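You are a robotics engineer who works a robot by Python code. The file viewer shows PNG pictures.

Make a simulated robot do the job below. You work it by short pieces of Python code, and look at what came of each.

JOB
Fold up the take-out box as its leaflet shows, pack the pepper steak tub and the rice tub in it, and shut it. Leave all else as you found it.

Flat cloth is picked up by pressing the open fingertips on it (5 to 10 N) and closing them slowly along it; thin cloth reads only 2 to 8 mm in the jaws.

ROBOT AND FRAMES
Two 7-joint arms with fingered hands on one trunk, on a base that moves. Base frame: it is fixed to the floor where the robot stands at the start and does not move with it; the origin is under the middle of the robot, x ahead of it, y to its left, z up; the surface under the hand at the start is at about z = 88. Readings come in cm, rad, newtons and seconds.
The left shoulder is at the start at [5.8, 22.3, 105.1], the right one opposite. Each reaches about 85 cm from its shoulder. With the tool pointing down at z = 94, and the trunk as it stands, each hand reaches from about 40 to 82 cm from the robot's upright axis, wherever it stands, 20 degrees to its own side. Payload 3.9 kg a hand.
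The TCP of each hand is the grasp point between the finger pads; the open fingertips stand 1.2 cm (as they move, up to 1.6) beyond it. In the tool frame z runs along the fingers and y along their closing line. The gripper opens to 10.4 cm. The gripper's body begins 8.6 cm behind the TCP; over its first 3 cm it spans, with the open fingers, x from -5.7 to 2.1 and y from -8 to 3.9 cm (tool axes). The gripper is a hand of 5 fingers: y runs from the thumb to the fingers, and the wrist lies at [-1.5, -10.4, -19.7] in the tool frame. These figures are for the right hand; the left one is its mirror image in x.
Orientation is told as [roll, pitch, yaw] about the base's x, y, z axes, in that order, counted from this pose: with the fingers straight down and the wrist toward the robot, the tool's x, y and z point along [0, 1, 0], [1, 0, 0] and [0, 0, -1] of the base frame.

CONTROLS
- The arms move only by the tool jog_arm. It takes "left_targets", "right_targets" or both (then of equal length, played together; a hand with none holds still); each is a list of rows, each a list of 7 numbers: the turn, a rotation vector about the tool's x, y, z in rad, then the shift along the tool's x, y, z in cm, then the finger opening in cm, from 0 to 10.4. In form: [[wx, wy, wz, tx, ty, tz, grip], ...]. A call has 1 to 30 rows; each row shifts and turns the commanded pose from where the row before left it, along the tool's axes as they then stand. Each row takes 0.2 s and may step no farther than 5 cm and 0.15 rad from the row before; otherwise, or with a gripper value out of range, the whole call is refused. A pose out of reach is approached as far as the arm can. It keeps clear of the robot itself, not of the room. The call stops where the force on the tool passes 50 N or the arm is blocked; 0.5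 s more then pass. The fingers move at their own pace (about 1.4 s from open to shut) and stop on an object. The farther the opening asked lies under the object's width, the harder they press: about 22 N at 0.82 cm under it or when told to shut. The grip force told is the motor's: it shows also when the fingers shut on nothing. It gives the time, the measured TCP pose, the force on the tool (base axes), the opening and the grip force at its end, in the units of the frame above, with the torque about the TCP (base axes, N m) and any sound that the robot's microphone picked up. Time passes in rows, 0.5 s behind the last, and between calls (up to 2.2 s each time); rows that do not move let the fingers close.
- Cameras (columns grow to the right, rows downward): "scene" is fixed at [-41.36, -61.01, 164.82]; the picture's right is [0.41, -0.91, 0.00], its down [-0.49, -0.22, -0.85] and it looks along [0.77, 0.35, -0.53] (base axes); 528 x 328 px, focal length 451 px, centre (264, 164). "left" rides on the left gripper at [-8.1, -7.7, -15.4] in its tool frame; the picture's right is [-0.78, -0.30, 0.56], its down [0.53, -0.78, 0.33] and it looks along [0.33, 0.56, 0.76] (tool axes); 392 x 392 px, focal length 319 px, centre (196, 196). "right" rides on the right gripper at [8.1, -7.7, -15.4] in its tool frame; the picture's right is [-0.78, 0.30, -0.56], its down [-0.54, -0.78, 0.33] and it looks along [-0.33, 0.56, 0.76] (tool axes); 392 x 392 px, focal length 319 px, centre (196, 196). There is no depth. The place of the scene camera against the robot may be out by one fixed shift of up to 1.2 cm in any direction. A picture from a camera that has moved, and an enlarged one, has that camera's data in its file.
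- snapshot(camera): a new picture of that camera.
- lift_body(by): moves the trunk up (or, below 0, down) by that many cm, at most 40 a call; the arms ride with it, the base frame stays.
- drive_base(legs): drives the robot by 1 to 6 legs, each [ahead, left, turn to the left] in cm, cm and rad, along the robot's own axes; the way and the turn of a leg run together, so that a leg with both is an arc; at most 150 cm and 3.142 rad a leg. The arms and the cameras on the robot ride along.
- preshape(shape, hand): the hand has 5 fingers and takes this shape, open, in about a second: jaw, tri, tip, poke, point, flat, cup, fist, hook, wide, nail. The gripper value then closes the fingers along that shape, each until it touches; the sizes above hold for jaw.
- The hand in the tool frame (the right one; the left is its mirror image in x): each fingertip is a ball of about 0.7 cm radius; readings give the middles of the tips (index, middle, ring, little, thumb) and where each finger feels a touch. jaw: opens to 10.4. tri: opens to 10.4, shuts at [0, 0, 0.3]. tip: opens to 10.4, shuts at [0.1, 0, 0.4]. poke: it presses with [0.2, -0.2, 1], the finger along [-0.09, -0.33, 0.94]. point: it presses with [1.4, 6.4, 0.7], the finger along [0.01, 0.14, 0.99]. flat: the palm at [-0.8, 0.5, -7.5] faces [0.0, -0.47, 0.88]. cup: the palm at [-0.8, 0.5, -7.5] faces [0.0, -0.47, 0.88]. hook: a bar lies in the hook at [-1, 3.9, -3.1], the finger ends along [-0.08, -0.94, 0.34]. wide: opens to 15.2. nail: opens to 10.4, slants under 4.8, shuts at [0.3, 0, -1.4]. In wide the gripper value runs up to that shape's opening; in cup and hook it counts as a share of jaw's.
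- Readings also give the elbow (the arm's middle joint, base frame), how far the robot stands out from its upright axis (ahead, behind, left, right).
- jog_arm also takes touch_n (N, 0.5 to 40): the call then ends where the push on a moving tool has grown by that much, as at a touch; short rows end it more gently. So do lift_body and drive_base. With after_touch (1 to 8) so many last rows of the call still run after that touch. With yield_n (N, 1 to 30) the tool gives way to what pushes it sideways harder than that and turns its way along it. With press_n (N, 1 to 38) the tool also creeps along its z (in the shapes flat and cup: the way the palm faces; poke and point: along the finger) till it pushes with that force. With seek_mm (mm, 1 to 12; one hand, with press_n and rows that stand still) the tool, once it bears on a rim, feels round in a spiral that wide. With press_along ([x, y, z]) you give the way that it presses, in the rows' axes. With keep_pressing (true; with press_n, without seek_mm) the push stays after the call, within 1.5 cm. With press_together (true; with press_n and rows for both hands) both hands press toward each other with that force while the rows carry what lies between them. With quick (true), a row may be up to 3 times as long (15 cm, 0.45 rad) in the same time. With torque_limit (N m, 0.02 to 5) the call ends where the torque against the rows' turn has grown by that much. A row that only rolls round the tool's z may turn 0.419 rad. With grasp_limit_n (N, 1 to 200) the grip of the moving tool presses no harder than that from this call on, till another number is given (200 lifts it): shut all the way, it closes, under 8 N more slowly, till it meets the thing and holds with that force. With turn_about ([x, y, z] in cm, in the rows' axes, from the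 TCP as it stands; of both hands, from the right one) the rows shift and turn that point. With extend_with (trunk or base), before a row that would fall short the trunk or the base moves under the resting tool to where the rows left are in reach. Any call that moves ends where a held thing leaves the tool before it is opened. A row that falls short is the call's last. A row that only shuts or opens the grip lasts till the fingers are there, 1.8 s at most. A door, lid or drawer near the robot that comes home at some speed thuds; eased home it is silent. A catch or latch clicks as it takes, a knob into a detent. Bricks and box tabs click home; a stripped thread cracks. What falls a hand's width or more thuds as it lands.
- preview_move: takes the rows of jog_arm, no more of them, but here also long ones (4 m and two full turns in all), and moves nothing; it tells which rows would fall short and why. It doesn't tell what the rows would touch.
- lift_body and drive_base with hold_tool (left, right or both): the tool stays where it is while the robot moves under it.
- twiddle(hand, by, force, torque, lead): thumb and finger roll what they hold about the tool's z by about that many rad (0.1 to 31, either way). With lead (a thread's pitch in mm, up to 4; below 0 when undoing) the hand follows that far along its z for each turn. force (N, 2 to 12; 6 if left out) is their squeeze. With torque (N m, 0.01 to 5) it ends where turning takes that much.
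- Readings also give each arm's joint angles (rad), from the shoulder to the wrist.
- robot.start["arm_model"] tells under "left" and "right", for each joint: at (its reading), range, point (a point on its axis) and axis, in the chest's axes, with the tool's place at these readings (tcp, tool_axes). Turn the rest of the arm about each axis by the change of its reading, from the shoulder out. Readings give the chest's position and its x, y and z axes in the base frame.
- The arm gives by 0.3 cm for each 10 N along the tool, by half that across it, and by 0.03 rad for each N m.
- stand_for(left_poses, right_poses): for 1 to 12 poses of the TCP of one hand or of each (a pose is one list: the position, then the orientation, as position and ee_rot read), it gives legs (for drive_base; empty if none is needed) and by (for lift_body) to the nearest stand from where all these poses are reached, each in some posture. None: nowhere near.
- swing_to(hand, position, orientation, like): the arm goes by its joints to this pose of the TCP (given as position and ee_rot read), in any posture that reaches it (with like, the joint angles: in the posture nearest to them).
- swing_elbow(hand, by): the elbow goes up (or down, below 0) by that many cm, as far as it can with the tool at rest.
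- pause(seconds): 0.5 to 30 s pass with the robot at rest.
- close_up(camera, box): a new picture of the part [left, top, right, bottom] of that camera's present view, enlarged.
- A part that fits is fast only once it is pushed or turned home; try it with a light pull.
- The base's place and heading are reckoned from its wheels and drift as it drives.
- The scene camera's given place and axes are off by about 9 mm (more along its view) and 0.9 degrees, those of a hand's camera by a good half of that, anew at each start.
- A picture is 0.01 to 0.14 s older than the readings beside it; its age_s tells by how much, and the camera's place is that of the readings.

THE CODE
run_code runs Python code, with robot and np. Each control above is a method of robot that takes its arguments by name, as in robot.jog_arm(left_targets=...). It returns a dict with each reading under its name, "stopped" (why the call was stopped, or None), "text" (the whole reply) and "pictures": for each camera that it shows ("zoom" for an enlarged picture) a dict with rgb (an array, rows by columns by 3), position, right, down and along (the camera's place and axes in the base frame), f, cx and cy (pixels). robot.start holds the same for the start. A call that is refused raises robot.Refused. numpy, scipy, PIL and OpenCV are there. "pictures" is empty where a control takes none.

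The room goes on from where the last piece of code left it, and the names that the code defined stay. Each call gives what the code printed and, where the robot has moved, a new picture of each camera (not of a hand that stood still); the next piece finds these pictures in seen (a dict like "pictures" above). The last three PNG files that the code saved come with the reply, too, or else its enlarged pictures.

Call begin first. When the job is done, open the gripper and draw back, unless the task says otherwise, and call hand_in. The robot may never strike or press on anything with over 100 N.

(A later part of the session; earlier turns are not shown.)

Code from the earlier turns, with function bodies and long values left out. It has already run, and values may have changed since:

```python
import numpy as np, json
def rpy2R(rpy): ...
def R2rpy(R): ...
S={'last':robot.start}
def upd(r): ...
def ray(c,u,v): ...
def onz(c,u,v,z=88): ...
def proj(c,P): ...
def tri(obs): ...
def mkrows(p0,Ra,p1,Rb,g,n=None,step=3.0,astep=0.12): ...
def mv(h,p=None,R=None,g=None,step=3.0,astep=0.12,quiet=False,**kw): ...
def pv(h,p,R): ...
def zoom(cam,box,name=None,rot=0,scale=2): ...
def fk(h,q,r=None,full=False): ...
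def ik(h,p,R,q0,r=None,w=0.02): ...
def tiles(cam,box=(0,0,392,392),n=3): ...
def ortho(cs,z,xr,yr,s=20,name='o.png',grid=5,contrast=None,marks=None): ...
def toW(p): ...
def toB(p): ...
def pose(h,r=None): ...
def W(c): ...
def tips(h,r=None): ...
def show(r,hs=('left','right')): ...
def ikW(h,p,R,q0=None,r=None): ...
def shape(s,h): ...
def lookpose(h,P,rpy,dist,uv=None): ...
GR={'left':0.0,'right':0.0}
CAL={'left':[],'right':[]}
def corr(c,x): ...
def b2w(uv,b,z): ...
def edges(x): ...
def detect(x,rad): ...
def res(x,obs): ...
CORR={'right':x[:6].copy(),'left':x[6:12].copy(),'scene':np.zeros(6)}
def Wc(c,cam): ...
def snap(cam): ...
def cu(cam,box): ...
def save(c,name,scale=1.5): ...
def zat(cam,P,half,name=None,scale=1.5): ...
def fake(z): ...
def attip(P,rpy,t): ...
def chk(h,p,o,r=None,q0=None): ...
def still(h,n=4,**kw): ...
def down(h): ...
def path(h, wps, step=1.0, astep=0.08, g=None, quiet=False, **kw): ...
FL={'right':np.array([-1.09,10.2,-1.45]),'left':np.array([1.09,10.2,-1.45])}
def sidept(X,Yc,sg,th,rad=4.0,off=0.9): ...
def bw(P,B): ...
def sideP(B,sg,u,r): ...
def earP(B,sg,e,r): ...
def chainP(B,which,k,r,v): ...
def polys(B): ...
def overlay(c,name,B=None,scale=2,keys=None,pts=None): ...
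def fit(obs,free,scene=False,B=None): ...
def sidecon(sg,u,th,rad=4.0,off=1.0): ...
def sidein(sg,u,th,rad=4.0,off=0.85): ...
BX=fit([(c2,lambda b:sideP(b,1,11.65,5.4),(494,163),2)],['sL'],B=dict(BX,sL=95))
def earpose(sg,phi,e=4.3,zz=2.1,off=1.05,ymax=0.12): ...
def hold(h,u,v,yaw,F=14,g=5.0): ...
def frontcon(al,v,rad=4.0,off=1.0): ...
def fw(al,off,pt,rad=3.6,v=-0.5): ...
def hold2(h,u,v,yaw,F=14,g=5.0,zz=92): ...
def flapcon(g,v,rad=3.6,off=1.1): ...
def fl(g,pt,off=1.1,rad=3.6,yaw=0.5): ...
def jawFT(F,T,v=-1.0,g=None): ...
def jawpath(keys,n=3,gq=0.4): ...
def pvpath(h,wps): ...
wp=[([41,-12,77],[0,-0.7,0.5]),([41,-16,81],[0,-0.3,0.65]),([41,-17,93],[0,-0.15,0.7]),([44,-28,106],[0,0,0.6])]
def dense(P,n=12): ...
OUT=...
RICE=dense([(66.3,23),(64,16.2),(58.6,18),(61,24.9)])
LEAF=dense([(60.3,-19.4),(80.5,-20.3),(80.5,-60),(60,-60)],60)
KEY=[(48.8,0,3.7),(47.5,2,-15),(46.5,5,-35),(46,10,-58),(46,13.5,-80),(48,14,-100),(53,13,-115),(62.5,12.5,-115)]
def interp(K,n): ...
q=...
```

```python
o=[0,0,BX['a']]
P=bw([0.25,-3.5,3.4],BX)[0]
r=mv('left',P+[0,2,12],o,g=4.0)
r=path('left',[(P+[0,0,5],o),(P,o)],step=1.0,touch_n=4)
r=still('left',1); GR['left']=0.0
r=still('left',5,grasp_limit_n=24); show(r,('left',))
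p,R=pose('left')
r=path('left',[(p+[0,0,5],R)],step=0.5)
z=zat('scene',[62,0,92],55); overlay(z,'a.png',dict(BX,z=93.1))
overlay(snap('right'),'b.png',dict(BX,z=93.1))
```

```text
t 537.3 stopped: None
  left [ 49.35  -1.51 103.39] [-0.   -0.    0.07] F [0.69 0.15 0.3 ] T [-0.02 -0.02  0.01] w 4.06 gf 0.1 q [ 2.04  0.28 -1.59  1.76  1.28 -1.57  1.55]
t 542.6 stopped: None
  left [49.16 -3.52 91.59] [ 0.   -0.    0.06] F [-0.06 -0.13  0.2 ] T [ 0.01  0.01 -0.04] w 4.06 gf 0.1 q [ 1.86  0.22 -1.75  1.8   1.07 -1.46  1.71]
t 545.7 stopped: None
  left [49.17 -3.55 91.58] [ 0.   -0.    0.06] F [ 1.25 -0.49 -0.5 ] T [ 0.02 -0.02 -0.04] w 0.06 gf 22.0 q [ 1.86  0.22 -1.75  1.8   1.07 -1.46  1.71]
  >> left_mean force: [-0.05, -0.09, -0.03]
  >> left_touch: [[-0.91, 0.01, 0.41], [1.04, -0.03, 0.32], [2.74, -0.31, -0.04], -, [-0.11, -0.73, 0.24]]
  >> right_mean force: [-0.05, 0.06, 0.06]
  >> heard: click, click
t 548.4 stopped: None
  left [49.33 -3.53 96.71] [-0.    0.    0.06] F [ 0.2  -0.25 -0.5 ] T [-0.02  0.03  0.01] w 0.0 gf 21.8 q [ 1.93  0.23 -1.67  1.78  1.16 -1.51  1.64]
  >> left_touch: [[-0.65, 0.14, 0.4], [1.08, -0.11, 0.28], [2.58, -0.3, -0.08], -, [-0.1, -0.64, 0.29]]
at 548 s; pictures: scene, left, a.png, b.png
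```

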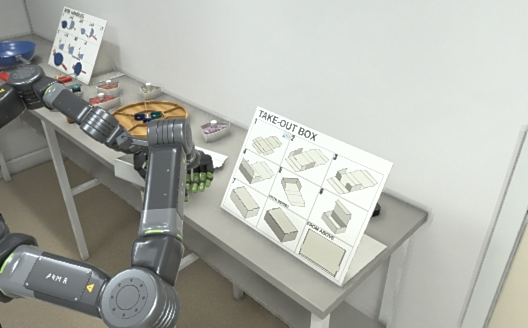

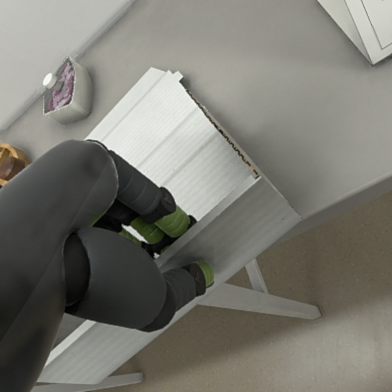

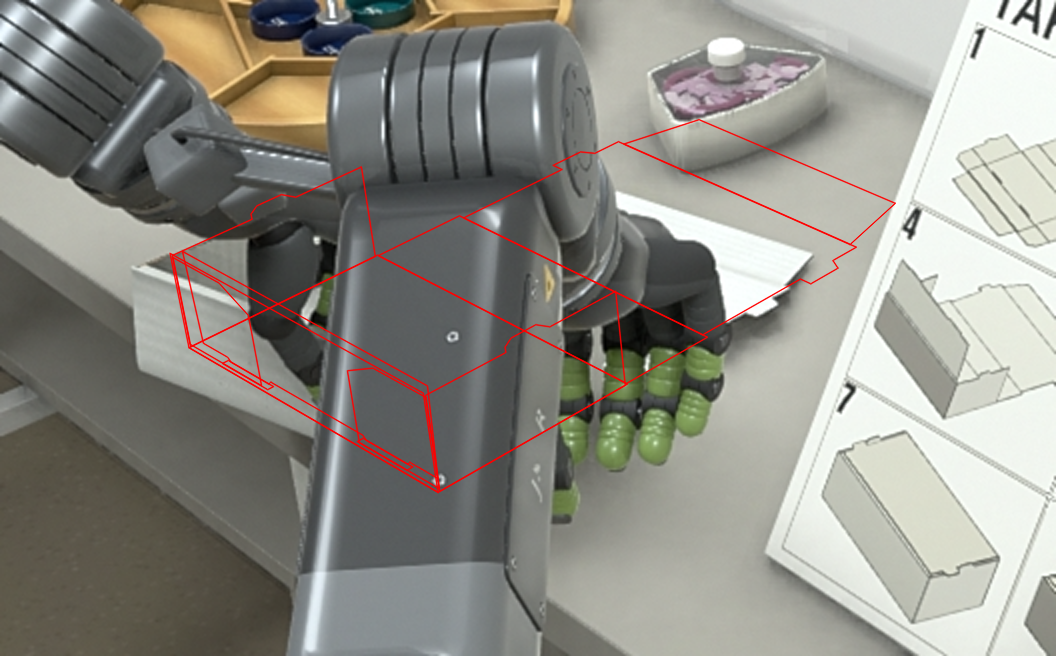

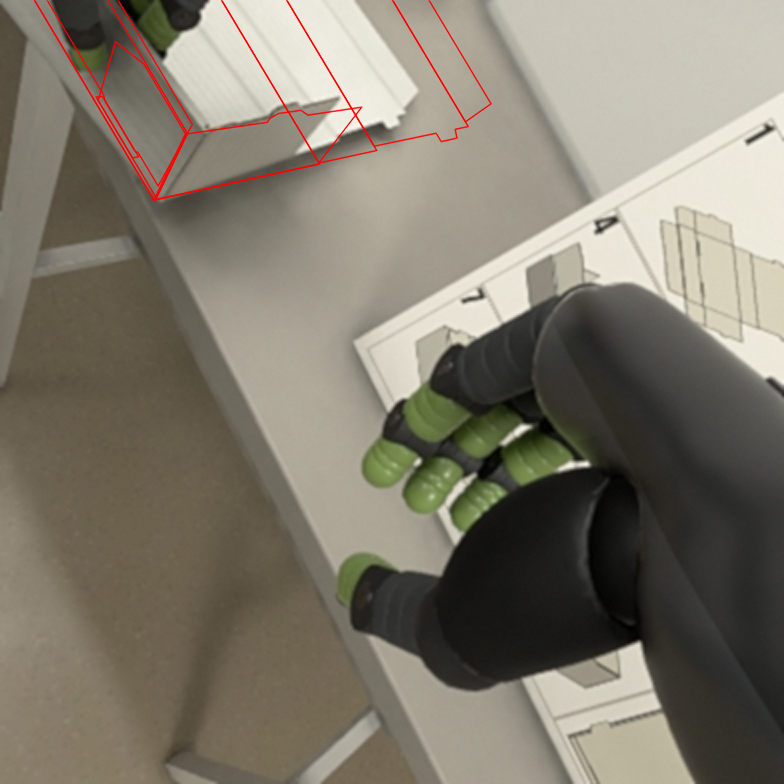

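```python
p,R=pose('left')
r=path('left',[(p+[0,0,-4.2],R)],step=0.5,touch_n=5)
o=[0.1,0.25,0.8]; p=lookpose('right',[57,-4,88],o,52,(130,130)); print(p); chk('right',p,o)
KEY=[(48.8,0,3.7),(46,3,-12),(44,7.5,-25),(43,12,-38),(43,14,-50),(42.5,14,-70),(45.5,14,-85),(52,13.5,-97),(58,13,-107),(62.5,12.5,-115)]
q=np.array(S['last']['left_joint angles'])
for X,Y,a in interp(KEY,2):
    B=dict(BX,X=X,Y=Y,a=np.radians(a));P=bw(np.c_[OUT,np.zeros(len(OUT))],B)[:,:2]
    d=[np.linalg.norm(P[:,None]-O[None],axis=2).min() for O in (RICE,LEAF)]
    q,e=ikW('left',bw([0.25,-3.5,4.3],B)[0],[0,0,B['a']-0.1],q)
    print(np.array([X,Y,a]),np.round(d,1),q,round(e,2))
r=mv('right',[46,-26,118],[0,0.1,0.7],quiet=True); r=mv('right',p,o)
overlay(snap('right'),'a.png');overlay(zat('scene',[58,0,90],55),'b.png')
```

```text
t 551.3 stopped: None
  left [49.35 -3.38 92.56] [ 0.   -0.    0.06] F [ 0.62 -0.51  0.4 ] T [ 0.   -0.04  0.01] w 0.0 gf 21.9 q [ 1.88  0.22 -1.74  1.79  1.09 -1.46  1.7 ]
  >> left_touch: [[-0.75, 0.16, 0.42], [1.03, -0.12, 0.43], [2.66, -0.27, 0.01], -, [0.05, -0.55, 0.32]]
[ 49.57 -22.01 117.68]
   right [ 49.57 -22.01 117.68] [ 1.99  0.67 -1.12  1.27  1.78 -1.87 -0.01] 0.0 elb [ 29.08 -41.39 119.8 ] wr [ 48.35 -28.22 139.13]
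[47.4   1.5  -4.15] [6.1 9.5] [ 1.88  0.34 -1.75  1.93  1.06 -1.33  1.53] 0.0
[ 46.   3. -12.] [6.9 7.4] [ 1.88  0.43 -1.75  2.03  1.06 -1.26  1.42] 0.0
[ 45.     5.25 -18.5 ] [6.6 7. ] [ 1.89  0.55 -1.75  2.12  1.07 -1.18  1.3 ] 0.0
[ 44.    7.5 -25. ] [5.9 6.3] [ 1.89  0.66 -1.76  2.19  1.09 -1.1   1.16] 0.0
[ 43.5    9.75 -31.5 ] [5.1 5.5] [ 1.9   0.78 -1.77  2.23  1.15 -1.01  0.97] 0.0
[ 43.  12. -38.] [4.6 5. ] [ 1.91  0.89 -1.78  2.25  1.24 -0.94  0.75] 0.0
[ 43.  13. -44.] [4.7 3.7] [ 1.9   0.95 -1.78  2.24  1.35 -0.89  0.54] 0.0
[ 43.  14. -50.] [4.7 3.3] [ 1.9   1.   -1.78  2.22  1.47 -0.86  0.31] 0.0
[ 42.75  14.   -60.  ] [5.9 4.3] [ 1.87  1.02 -1.75  2.18  1.65 -0.86  0.01] 0.0
[ 42.5  14.  -70. ] [6.7 4.1] [ 1.83  1.03 -1.71  2.13  1.81 -0.9  -0.28] 0.0
[ 44.   14.  -77.5] [5.4 2.9] [ 1.79  0.99 -1.67  2.03  1.94 -0.96 -0.52] 0.0
[ 45.5  14.  -85. ] [4.5 4.3] [ 1.76  0.95 -1.63  1.91  2.04 -1.05 -0.73] 0.0
[ 48.75  13.75 -91.  ] [4.1 4.1] [ 1.73  0.86 -1.6   1.73  2.11 -1.15 -0.92] 0.0
[ 52.   13.5 -97. ] [4.3 3.8] [ 1.71  0.76 -1.58  1.53  2.16 -1.26 -1.1 ] 0.0
[  55.     13.25 -102.  ] [4.7 3.2] [ 1.69  0.66 -1.56  1.33  2.2  -1.37 -1.26] 0.0
[  58.   13. -107.] [4.7 2.8] [ 1.69  0.54 -1.55  1.1   2.21 -1.5  -1.42] 0.0
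[  60.25   12.75 -111.  ] [4.2 2.6] [ 1.69  0.43 -1.55  0.87  2.21 -1.6  -1.57] 0.0
[  62.5   12.5 -115. ] [3.2 2.5] [ 1.69  0.27 -1.56  0.55  2.2  -1.74 -1.75] 0.0
t 554.4 stopped: None
  right [ 49.23 -21.9  117.81] [0.1  0.26 0.8 ] F [-0.27  0.43 -1.1 ] T [-0.01 -0.    0.01] w 1.89 gf 0.1 q [ 2.01  0.68 -1.15  1.29  1.8  -1.86  0.01]
  >> left_touch: [[-0.66, 0.04, 0.4], [1.01, -0.11, 0.44], [2.7, -0.33, 0.01], -, [0.04, -0.66, 0.32]]
at 554 s; pictures: scene, right, left, a.png, b.png
```

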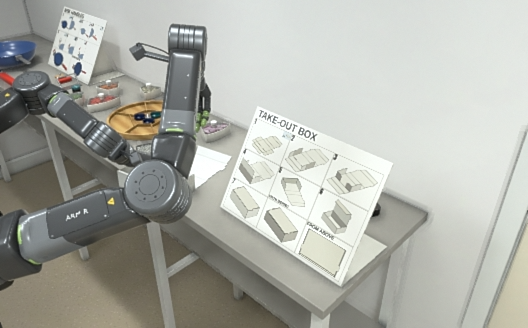

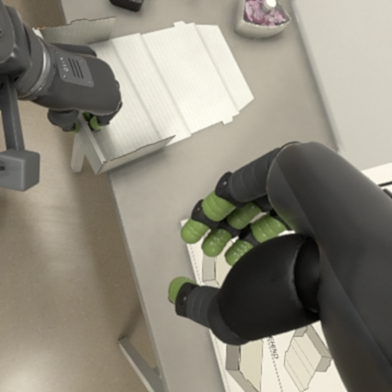

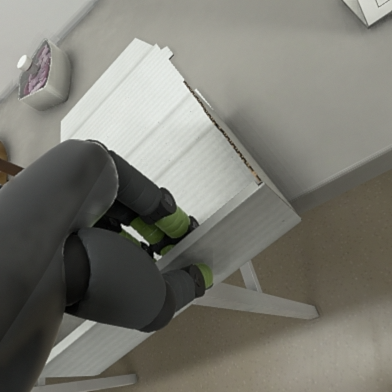

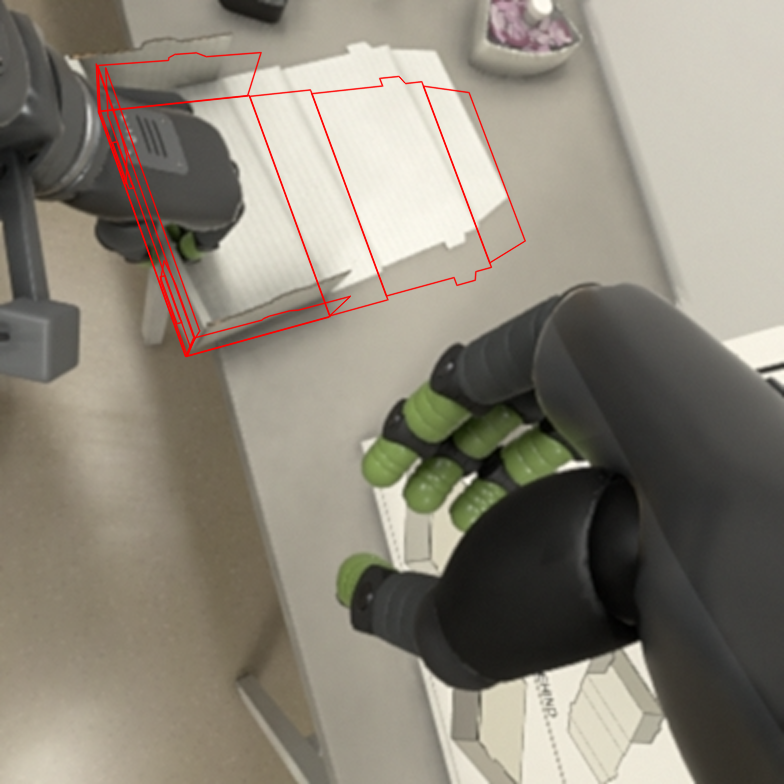

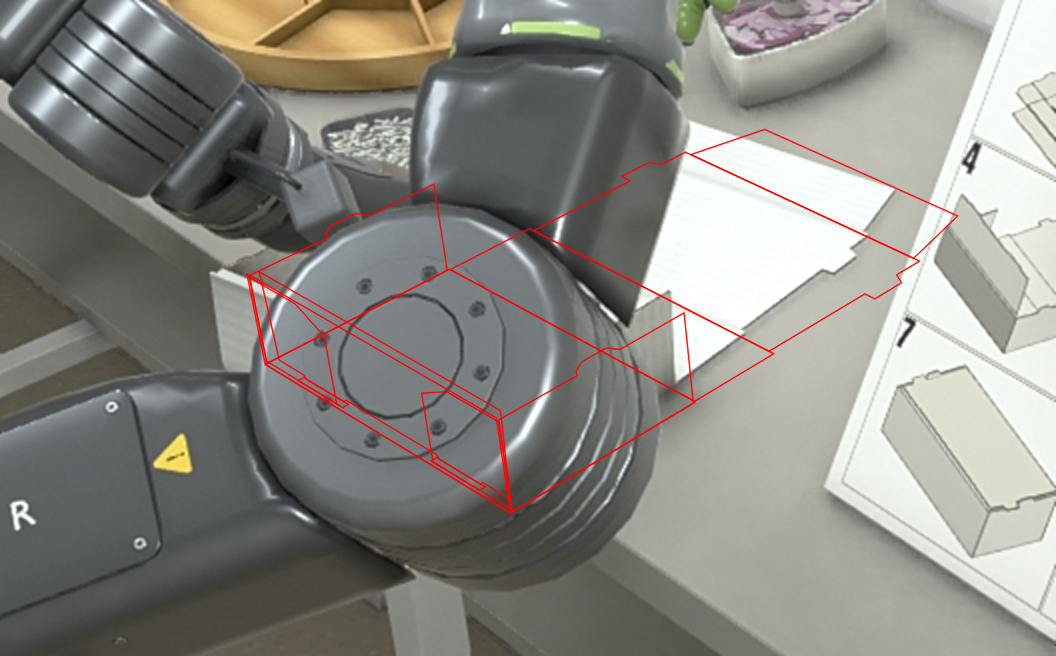

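```python
def carry(k,off=0.135,zz=4.45):
    B=dict(BX,X=k[0],Y=k[1],a=np.radians(k[2])); return bw([0.45,-3.5,zz],B)[0],[0,0,B['a']-off]
def BK(k): return dict(BX,X=k[0],Y=k[1],a=np.radians(k[2]))
r=path('left',[carry(k) for k in KEY[1:4]],step=0.6,astep=0.035,touch_n=6)
overlay(snap('right'),'a.png',BK(KEY[3]))
```

```text
t 563.0 stopped: None
  left [40.98  8.66 92.44] [-0.    0.   -0.79] F [ 0.25 -0.66 -0.9 ] T [ 0.01 -0.01  0.01] w 0.0 gf 22.1 q [ 1.93  0.88 -1.78  2.25  1.28 -0.94  0.72]
  >> left_touch: [[-0.61, 0.03, 0.4], [1.1, -0.24, 0.44], [2.59, -0.44, 0.03], -, [0.13, -0.65, 0.28]]
at 563 s; pictures: scene, left, a.png
```

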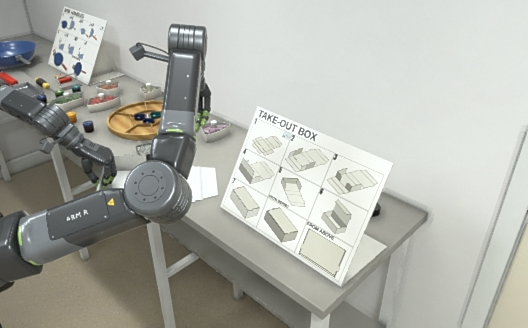

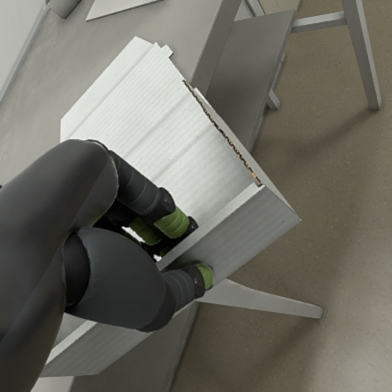

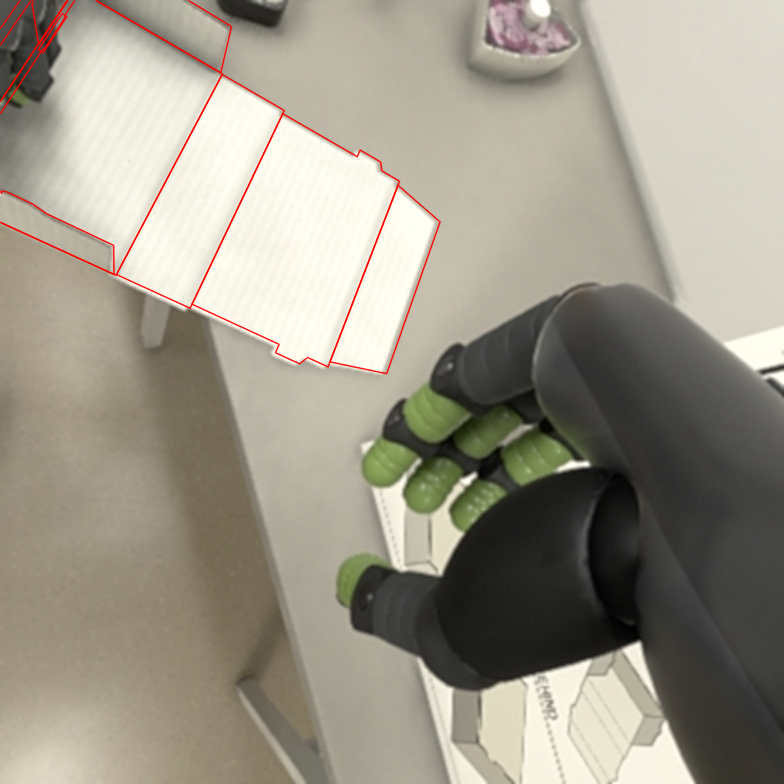

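```python
r=path('left',[carry(k) for k in KEY[4:6]],step=0.6,astep=0.035,touch_n=6)
overlay(snap('right'),'a.png',BK(KEY[5]))
r=path('left',[carry(k) for k in KEY[6:8]],step=0.6,astep=0.035,touch_n=6)
overlay(snap('right'),'b.png',BK(KEY[7]))
```

```text
t 566.8 stopped: None
  left [39.69 12.56 92.51] [ 0.   -0.   -1.35] F [ 0.6   0.97 -0.8 ] T [ 0.   -0.01  0.  ] w 0.0 gf 21.8 q [ 1.8   1.02 -1.69  2.11  1.82 -0.9  -0.34]
  >> left_touch: [[-0.52, 0.11, 0.46], [1.12, -0.24, 0.41], [2.73, -0.42, -0.02], -, [0.07, -0.74, 0.33]]
t 571.3 stopped: None
  left [48.31 13.51 92.65] [-0.    0.   -1.83] F [-0.74  0.26 -0.7 ] T [-0.    0.01  0.01] w 0.0 gf 21.9 q [ 1.69  0.75 -1.57  1.53  2.16 -1.27 -1.12]
  >> left_touch: [[-0.48, 0.16, 0.45], [1.14, -0.18, 0.4], [2.72, -0.4, -0.06], -, [0.1, -0.71, 0.3]]
at 571 s; pictures: scene, left, a.png, b.png
```

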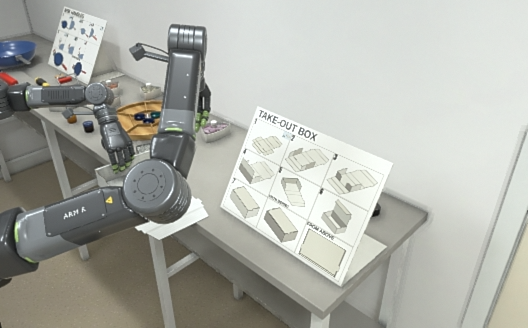

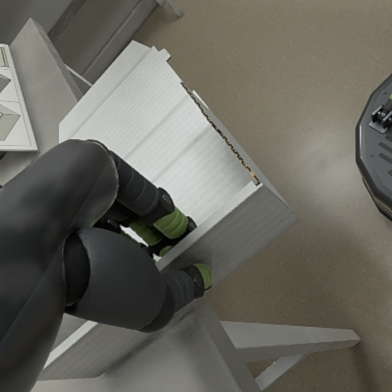

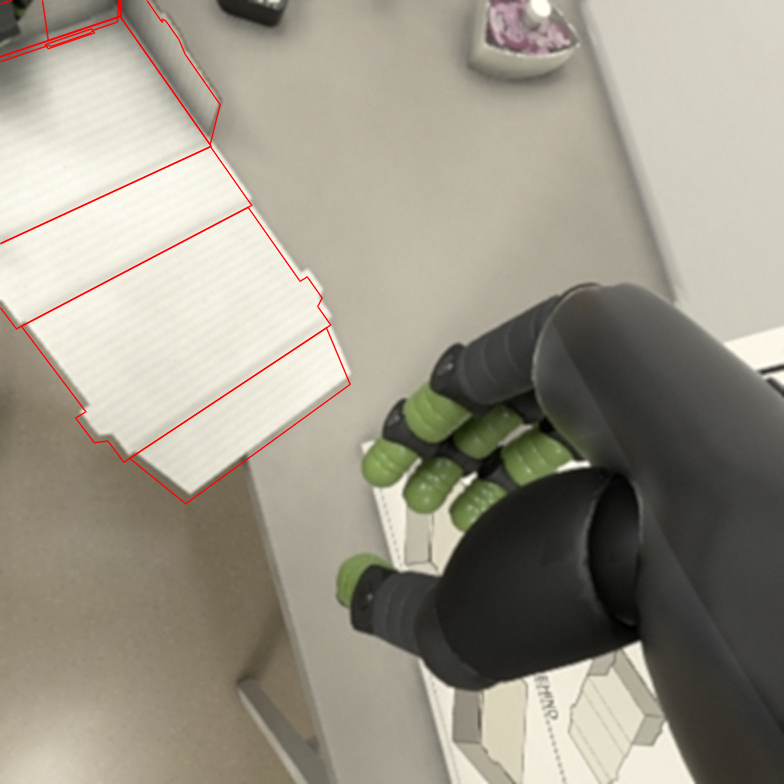

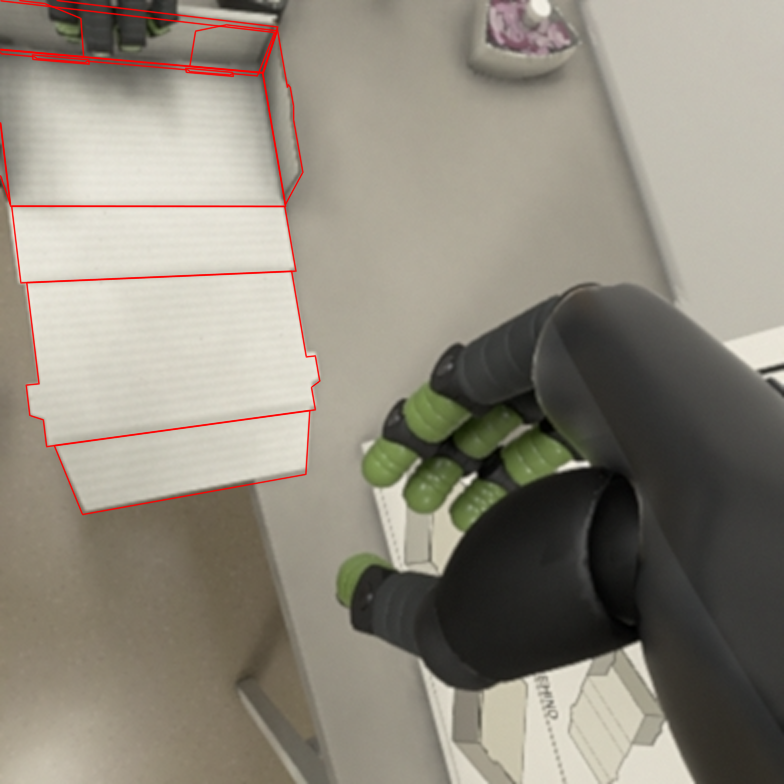

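```python
KF=(62.0,12.0,-113)
r=path('left',[carry(KEY[8]),carry(KF)],step=0.6,astep=0.035,touch_n=6)
r=path('left',[carry(KF,zz=3.35)],step=0.15,touch_n=2.5)
GR['left']=2.6; r=still('left',4); show(r,('left',))
p,R=pose('left'); r=path('left',[(p+[0,0,7],R)],step=1,touch_n=4)
BX=BK(KF)
cr=snap('right');overlay(cr,'a.png');cl=snap('left');overlay(cl,'b.png')
```

```text
t 576.0 stopped: None
  left [58.65 12.9  92.62] [-0.    0.01 -2.11] F [ 0.39 -1.03  0.  ] T [-0.02 -0.04  0.  ] w 0.0 gf 22.7 q [ 1.67  0.28 -1.53  0.63  2.17 -1.71 -1.71]
  >> left_touch: [[-0.49, 0.09, 0.38], [1.02, -0.07, 0.41], [2.66, -0.41, -0.01], -, [0.05, -0.67, 0.34]]
t 578.5 stopped: stopped in row 8 (left hand): the force on the tool changed by as much as was asked; the commanded pose now lies on the row's line, as far along as the tool got
  left [58.61 12.84 91.55] [ 0.01  0.   -2.11] F [ 0.57 -0.1   0.  ] T [-0.06 -0.01  0.01] w 0.0 gf 21.6 q [ 1.65  0.3  -1.52  0.66  2.16 -1.68 -1.71]
  >> left_touch: [[-0.77, 0.01, 0.37], [0.98, -0.2, 0.37], [2.72, -0.25, -0.01], -, [-0.01, -0.71, 0.22]]
t 580.4 stopped: None
  left [58.62 12.89 91.53] [ 0.01  0.01 -2.11] F [-0.57  0.1   0.3 ] T [ 0.04 -0.01  0.01] w 2.49 gf 0.1 q [ 1.65  0.3  -1.52  0.66  2.16 -1.68 -1.71]
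  >> left_mean force: [0.05, -0.08, 0.25]
  >> right_mean force: [-0.04, -0.02, -0.15]
t 583.7 stopped: None
  left [58.55 12.93 98.56] [ 0.01  0.01 -2.11] F [ 0.09  0.04 -0.4 ] T [-0.03  0.01 -0.01] w 2.49 gf 0.0 q [ 1.75  0.27 -1.46  0.61  2.16 -1.8  -1.65]
at 584 s; pictures: scene, left, a.png, b.png
```

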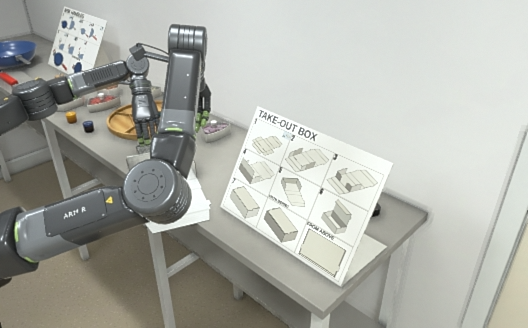

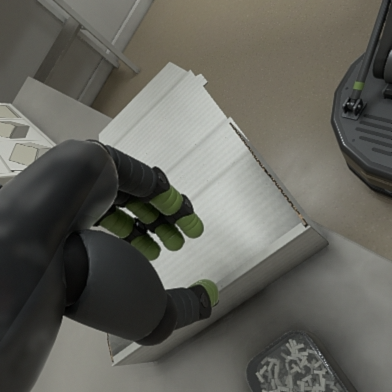

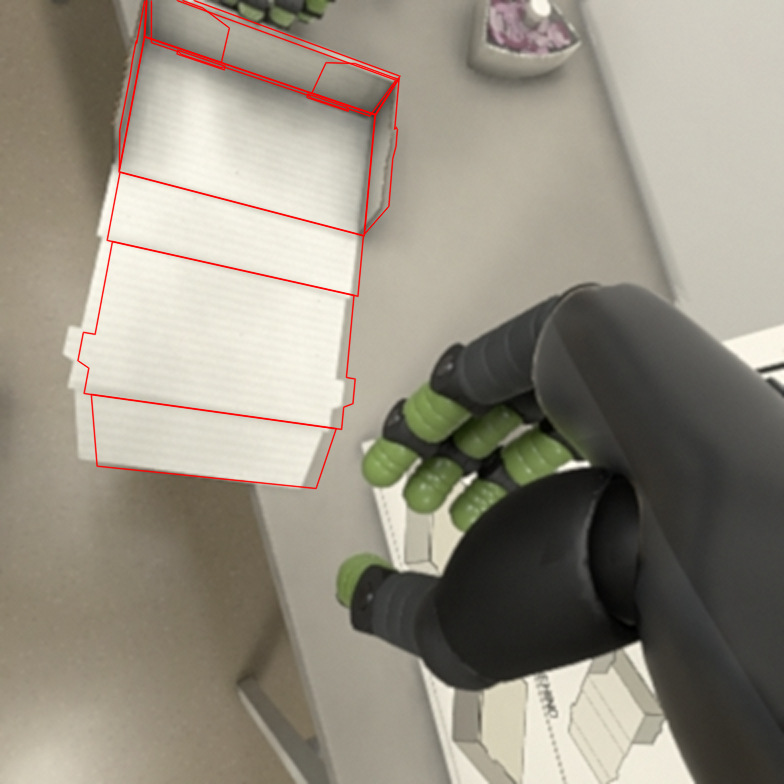

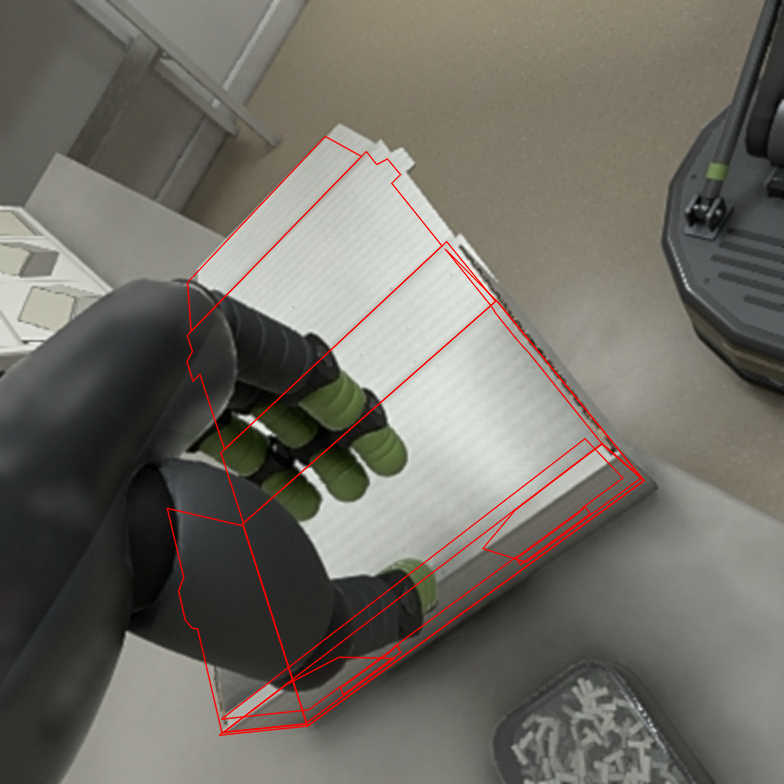

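```python
obs=[(cr,(33.4,-7.7,0.1),(79,459),2),(cr,(33.4,7.7,0.1),(302,486),2),(cr,(24.35,-10.05,0.1),(68,326),2),(cr,(17.3,-9.65,0.1),(98,236),2),(cl,(33.4,-7.7,0.1),(337,124),2),(cl,(-0.1,-9.8,0),(657,487),2),(cl,(-0.1,9.8,0),(311,725),2)]
BX=fit(obs,['X','Y','a'])
a=BX['a']
r=mv('right',[40,-36,108],[0,0,1.0],quiet=True)
shape('flat','right')
p,R=pose('left'); r=mv('left',p+[-3,-3,4],[0,0,-1.3],quiet=True)
P=bw([22.7,5.0,0],BX)[0]; print(P)
r=mv('left',[P[0],P[1],100],[0,0,a+1.57],g=3.6,quiet=True)
hold2('left',22.7,5.0,a+1.57,F=16,g=3.6)
def tcon(th,v=-1.5,rad=3.6,off=1.0,u0=28.6):
    t=np.radians(th); return bw([u0+rad*np.cos(t)+off*np.sin(t),v,rad*np.sin(t)-off*np.cos(t)],BX)[0]
oT=[0,-0.35,a+np.pi]
wp=[(attip(bw([38,-3,6],BX)[0],oT,FL['right']),oT),(attip(bw([37,-3,-3.5],BX)[0],oT,FL['right']),oT)]
if pvpath('right',wp): r=path('right',wp,step=1.5); print(tips('right'))
overlay(snap('left'),'a.png');overlay(zat('scene',[50,-12,90],45),'b.png')
```

```text
{'X': 61.783, 'Y': 12.197, 'a': -1.998} res cm [ 0.03  0.04 -0.01  0.17  0.13 -0.11 -0.06 -0.22 -0.    0.12  0.06 -0.11 -0.05 -0.11]
flat right 9.6 [[1.2, 9.3, -2.0], [-1.1, 10.11, -1.37], [-3.18, 9.18, -1.71], [-5.53, 7.0, -3.0], [4.66, 5.3, -4.5]]
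[ 56.93 -10.53  88.1 ]
t 597.5 stopped: None
  left [ 56.86 -10.51  89.38] [-0.01 -0.   -0.43] F [ 0.7   0.69 16.2 ] T [0.2  0.42 0.01] w 3.52 gf 0.2 q [ 1.92  0.05 -1.95  1.36  1.31 -0.87  1.09]
  >> left_mean force: [0.05, 1.6, 13.56]
  >> left_still pressing with: 16
  >> left_touch: [[-1.03, 2.61, 1.21], -, -, -, [-0.49, -2.84, 1.25]]
  >> right_mean force: [0.21, -0.04, 0.11]
[[ 58.89 -12.1   88.99]
 [ 59.64 -10.58  88.98]
 [ 60.47  -9.12  89.27]
 [ 61.18  -7.74  90.53]
 [ 54.51  -9.34  89.09]]
t 602.2 stopped: None
  right [ 38.91 -28.13  79.95] [-0.   -0.34  1.15] F [-0.9  -0.45 -0.3 ] T [ 0.02  0.04 -0.01] w 0.0 gf 0.0 q [ 1.06  1.48 -1.42  1.92  2.48 -0.6  -1.46]
  >> left_still pressing with: 16
  >> left_touch: [[-0.96, 2.71, 1.17], -, -, -, [-0.37, -2.96, 1.17]]
[[ 41.24 -20.17  85.56]
 [ 43.75 -20.02  85.37]
 [ 45.34 -21.89  85.6 ]
 [ 46.41 -25.    85.86]
 [ 36.84 -23.06  86.34]]
at 602 s; pictures: scene, right, left, a.png, b.png
```

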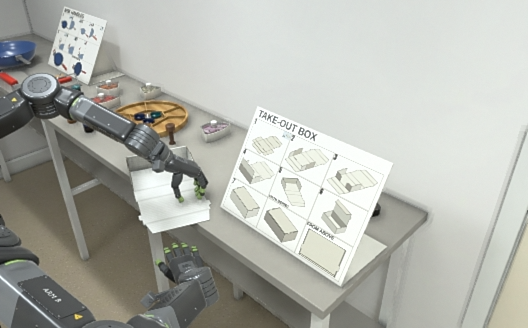

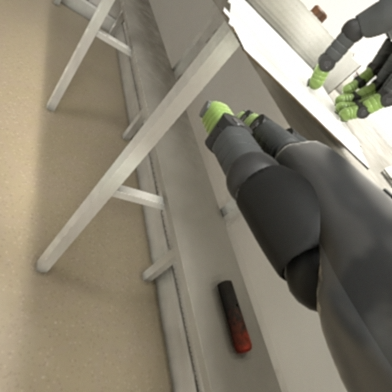

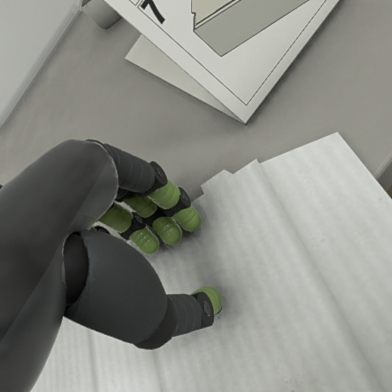

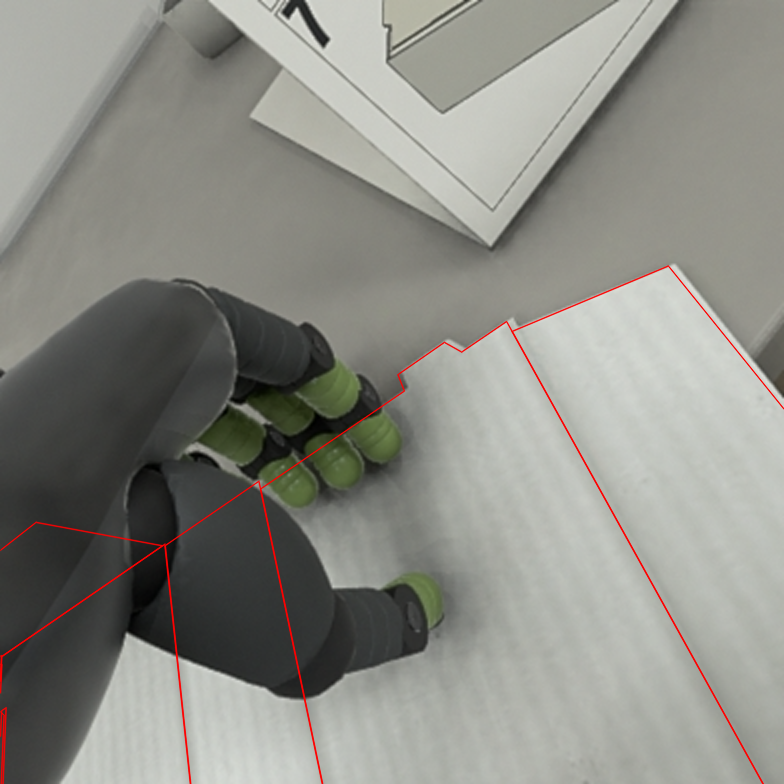

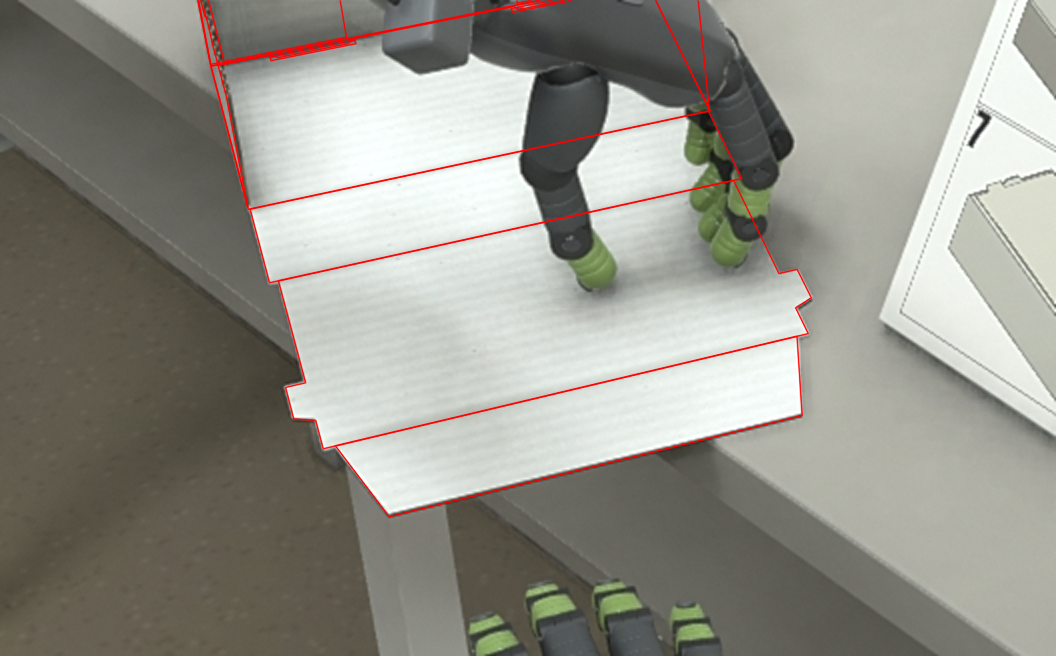

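```python
def tw(th,off,pt,rad=3.5):
    o=[0,pt,a+np.pi]; return attip(tcon(th,-1.2,rad,off),o,FL['right']),o
wp=[tw(0,3.2,-0.35,3.2),tw(0,1.5,-0.35,3.2),tw(15,1.4,-0.35,3.3),tw(30,1.3,-0.33),tw(45,1.2,-0.3),tw(60,1.2,-0.28),tw(75,1.15,-0.25),tw(90,1.15,-0.25),tw(103,1.1,-0.25),tw(115,1.05,-0.25)]
if pvpath('right',wp):
    r=path('right',wp[:1],step=1.0,touch_n=5)
    r=path('right',wp[1:],step=0.3,touch_n=8); print(tips('right'))
    r=upd(robot.pause(seconds=4)); show(r,('right',))
    c1=snap('left'); z1=zat('scene',[50,-12,90],45)
    r=path('right',[tw(100,1.2,-0.25),tw(80,1.3,-0.25),tw(60,2.0,-0.25),(tw(60,2.0,-0.25)[0]+[-3,-4,0],tw(60,2.0,-0.25)[1])],step=0.8)
    c2=snap('left'); z2=zat('scene',[50,-12,90],45)
    overlay(c1,'a.png',dict(BX,t=115));overlay(c2,'b.png',dict(BX,t=85));overlay(z2,'c.png',dict(BX,t=85))
```

```text
t 605.4 stopped: None
  right [ 42.86 -24.08  79.76] [-0.   -0.35  1.14] F [1.67 0.1  0.1 ] T [-0.02 -0.01  0.  ] w 0.0 gf 0.2 q [ 1.22  1.33 -1.54  1.88  2.37 -0.54 -1.3 ]
  >> left_still pressing with: 16
  >> left_touch: [-, -, -, -, [-0.42, -2.92, 1.22]]
t 614.4 stopped: None
  right [ 44.29 -21.25  88.33] [-0.   -0.27  1.14] F [-1.09 -0.52  4.9 ] T [ 0.37 -0.14  0.03] w 0.0 gf 0.0 q [ 1.44  1.28 -1.48  1.98  2.03 -0.7  -0.74]
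  >> left_still pressing with: 16
  >> left_touch: [[-0.94, 2.66, 1.18], -, -, -, [-0.32, -2.97, 1.16]]
  >> right_touch: [[1.03, 9.63, -1.93], [-1.01, 9.47, -2.05], -, -, -]
[[ 46.84 -12.87  93.34]
 [ 49.25 -13.05  92.91]
 [ 50.91 -14.41  94.04]
 [ 51.98 -17.79  93.78]
 [ 42.45 -15.76  94.44]]
t 618.5 stopped: None
  right [ 44.16 -21.23  87.94] [ 0.   -0.25  1.14] F [-0.42 -0.59  0.1 ] T [ 0.02 -0.    0.01] w 0.0 gf 0.1 q [ 1.45  1.28 -1.49  1.98  2.   -0.71 -0.72]
  >> left_mean force: [-0.57, 0.74, 15.23]
  >> left_still pressing with: 16
  >> left_touch: [[-0.85, 2.55, 1.2], -, -, -, [-0.32, -2.88, 1.24]]
  >> right_mean force: [-0.1, 0.03, 0.0]
t 621.6 stopped: None
  right [ 39.61 -28.63  86.2 ] [ 0.   -0.25  1.15] F [ 0.22 -0.02 -0.6 ] T [-0.06 -0.    0.01] w 0.0 gf 0.0 q [ 1.32  1.51 -1.45  1.99  2.23 -0.75 -1.07]
  >> left_still pressing with: 16
  >> left_touch: [[-0.82, 2.58, 1.23], -, -, -, [-0.22, -2.89, 1.08]]
at 622 s; pictures: scene, right, a.png, b.png, c.png
```

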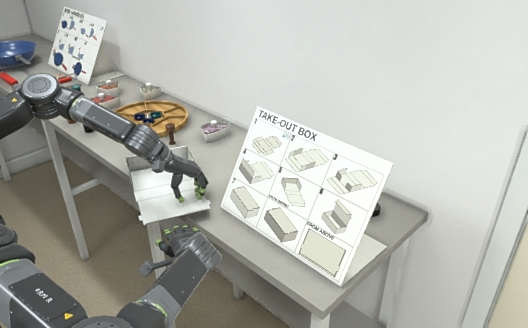

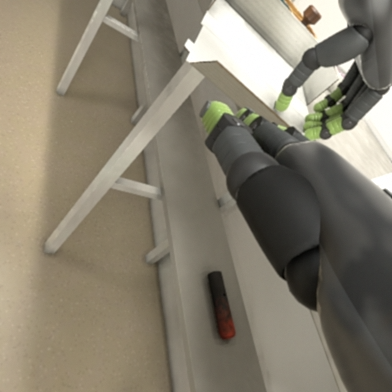

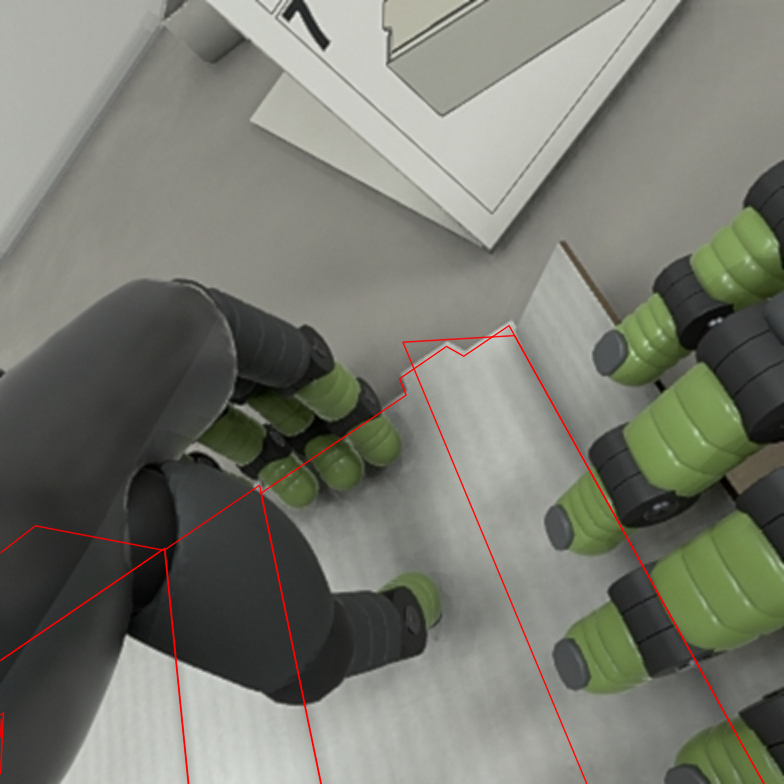

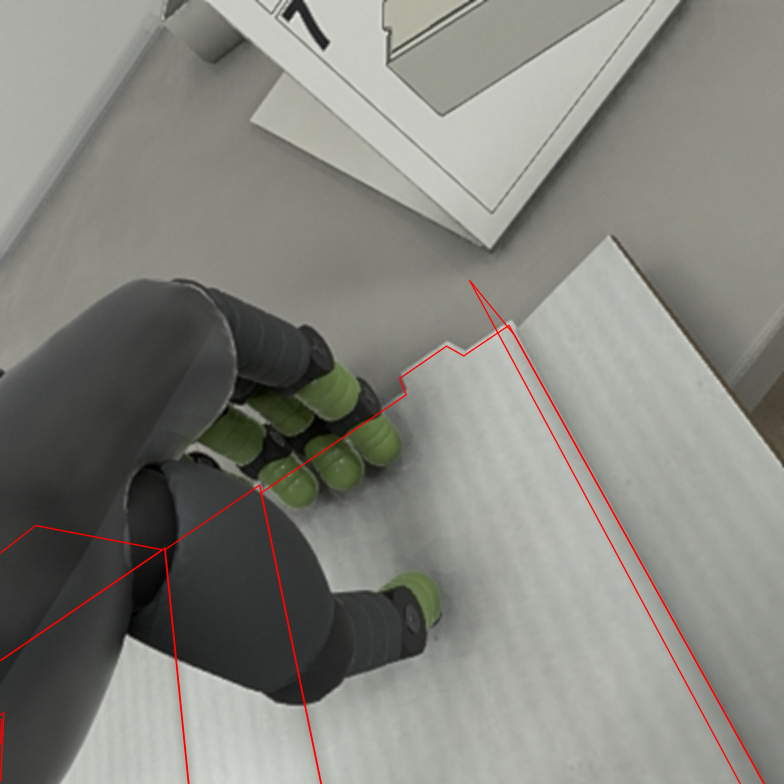

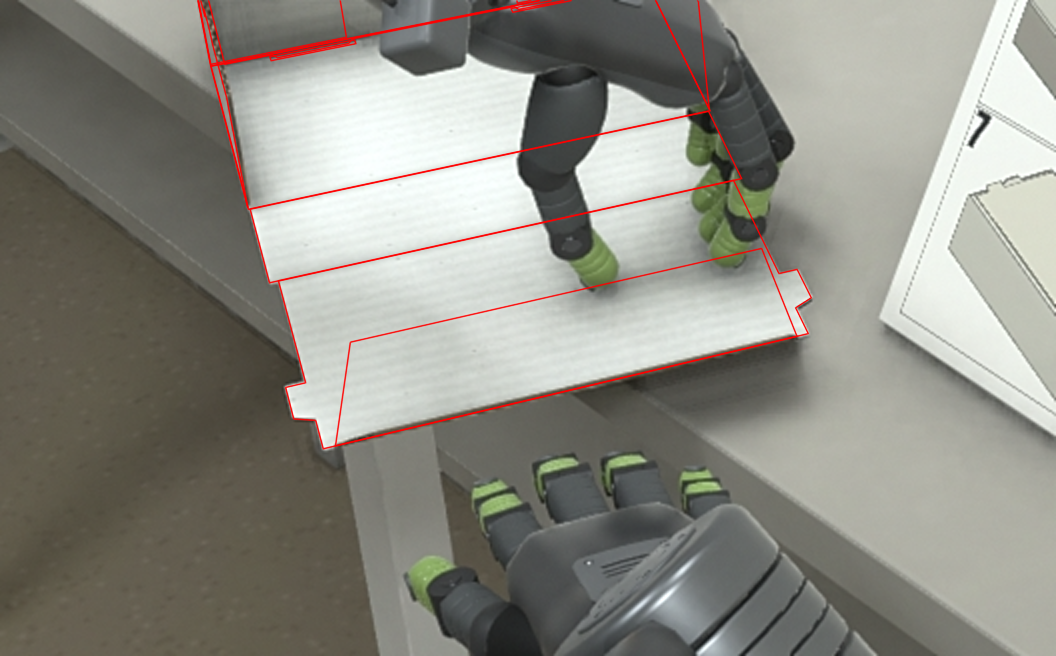

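```python
def tw(th,off,pt,rad=2.6):
    o=[-0.08,pt,a+np.pi]; return attip(tcon(th,-1.2,rad,off),o,FL['right']),o
o=[-0.08,-0.35,a+np.pi]
wp=[(attip(bw([36,-2.5,-1.0],BX)[0],o,FL['right']),o),(attip(bw([32.5,-1.5,-0.8],BX)[0],o,FL['right']),o),tw(35,1.5,-0.35,3.0),tw(50,1.3,-0.33,2.9),tw(65,1.2,-0.3,2.8),tw(80,1.15,-0.3,2.7),tw(95,1.15,-0.28)]
if pvpath('right',wp):
    r=path('right',wp[:2],step=1.0,touch_n=5)
    r=path('right',wp[2:],step=0.25,touch_n=10); print(tips('right'))
    c1=snap('left'); z1=zat('scene',[50,-12,90],45)
    overlay(c1,'a.png',dict(BX,t=95));overlay(z1,'c.png',dict(BX,t=95))
```

```text
t 625.1 stopped: None
  right [ 42.08 -24.66  82.3 ] [-0.08 -0.35  1.15] F [-0.22  0.02 -0.6 ] T [-0.01 -0.03  0.03] w 0.0 gf 0.0 q [ 1.28  1.4  -1.57  1.98  2.29 -0.48 -1.24]
  >> left_still pressing with: 16
  >> left_touch: [[-0.9, 2.62, 1.2], -, -, -, [-0.3, -2.85, 1.09]]
t 630.5 stopped: None
  right [ 43.61 -22.43  86.57] [-0.08 -0.29  1.14] F [-0.6  -0.97  0.4 ] T [ 0.11 -0.04 -0.02] w 0.0 gf 0.1 q [ 1.43  1.34 -1.56  2.02  2.   -0.57 -0.83]
  >> left_still pressing with: 16
  >> left_touch: [[-0.87, 2.62, 1.21], -, -, -, [-0.27, -2.78, 1.12]]
  >> right_touch: [-, [-0.72, 11.79, -2.39], -, -, -]
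[[ 45.91 -13.93  91.72]
 [ 48.45 -13.97  92.13]
 [ 49.91 -15.92  91.83]
 [ 50.96 -19.04  92.51]
 [ 41.45 -16.79  92.43]]
at 630 s; pictures: scene, right, a.png, c.png
```

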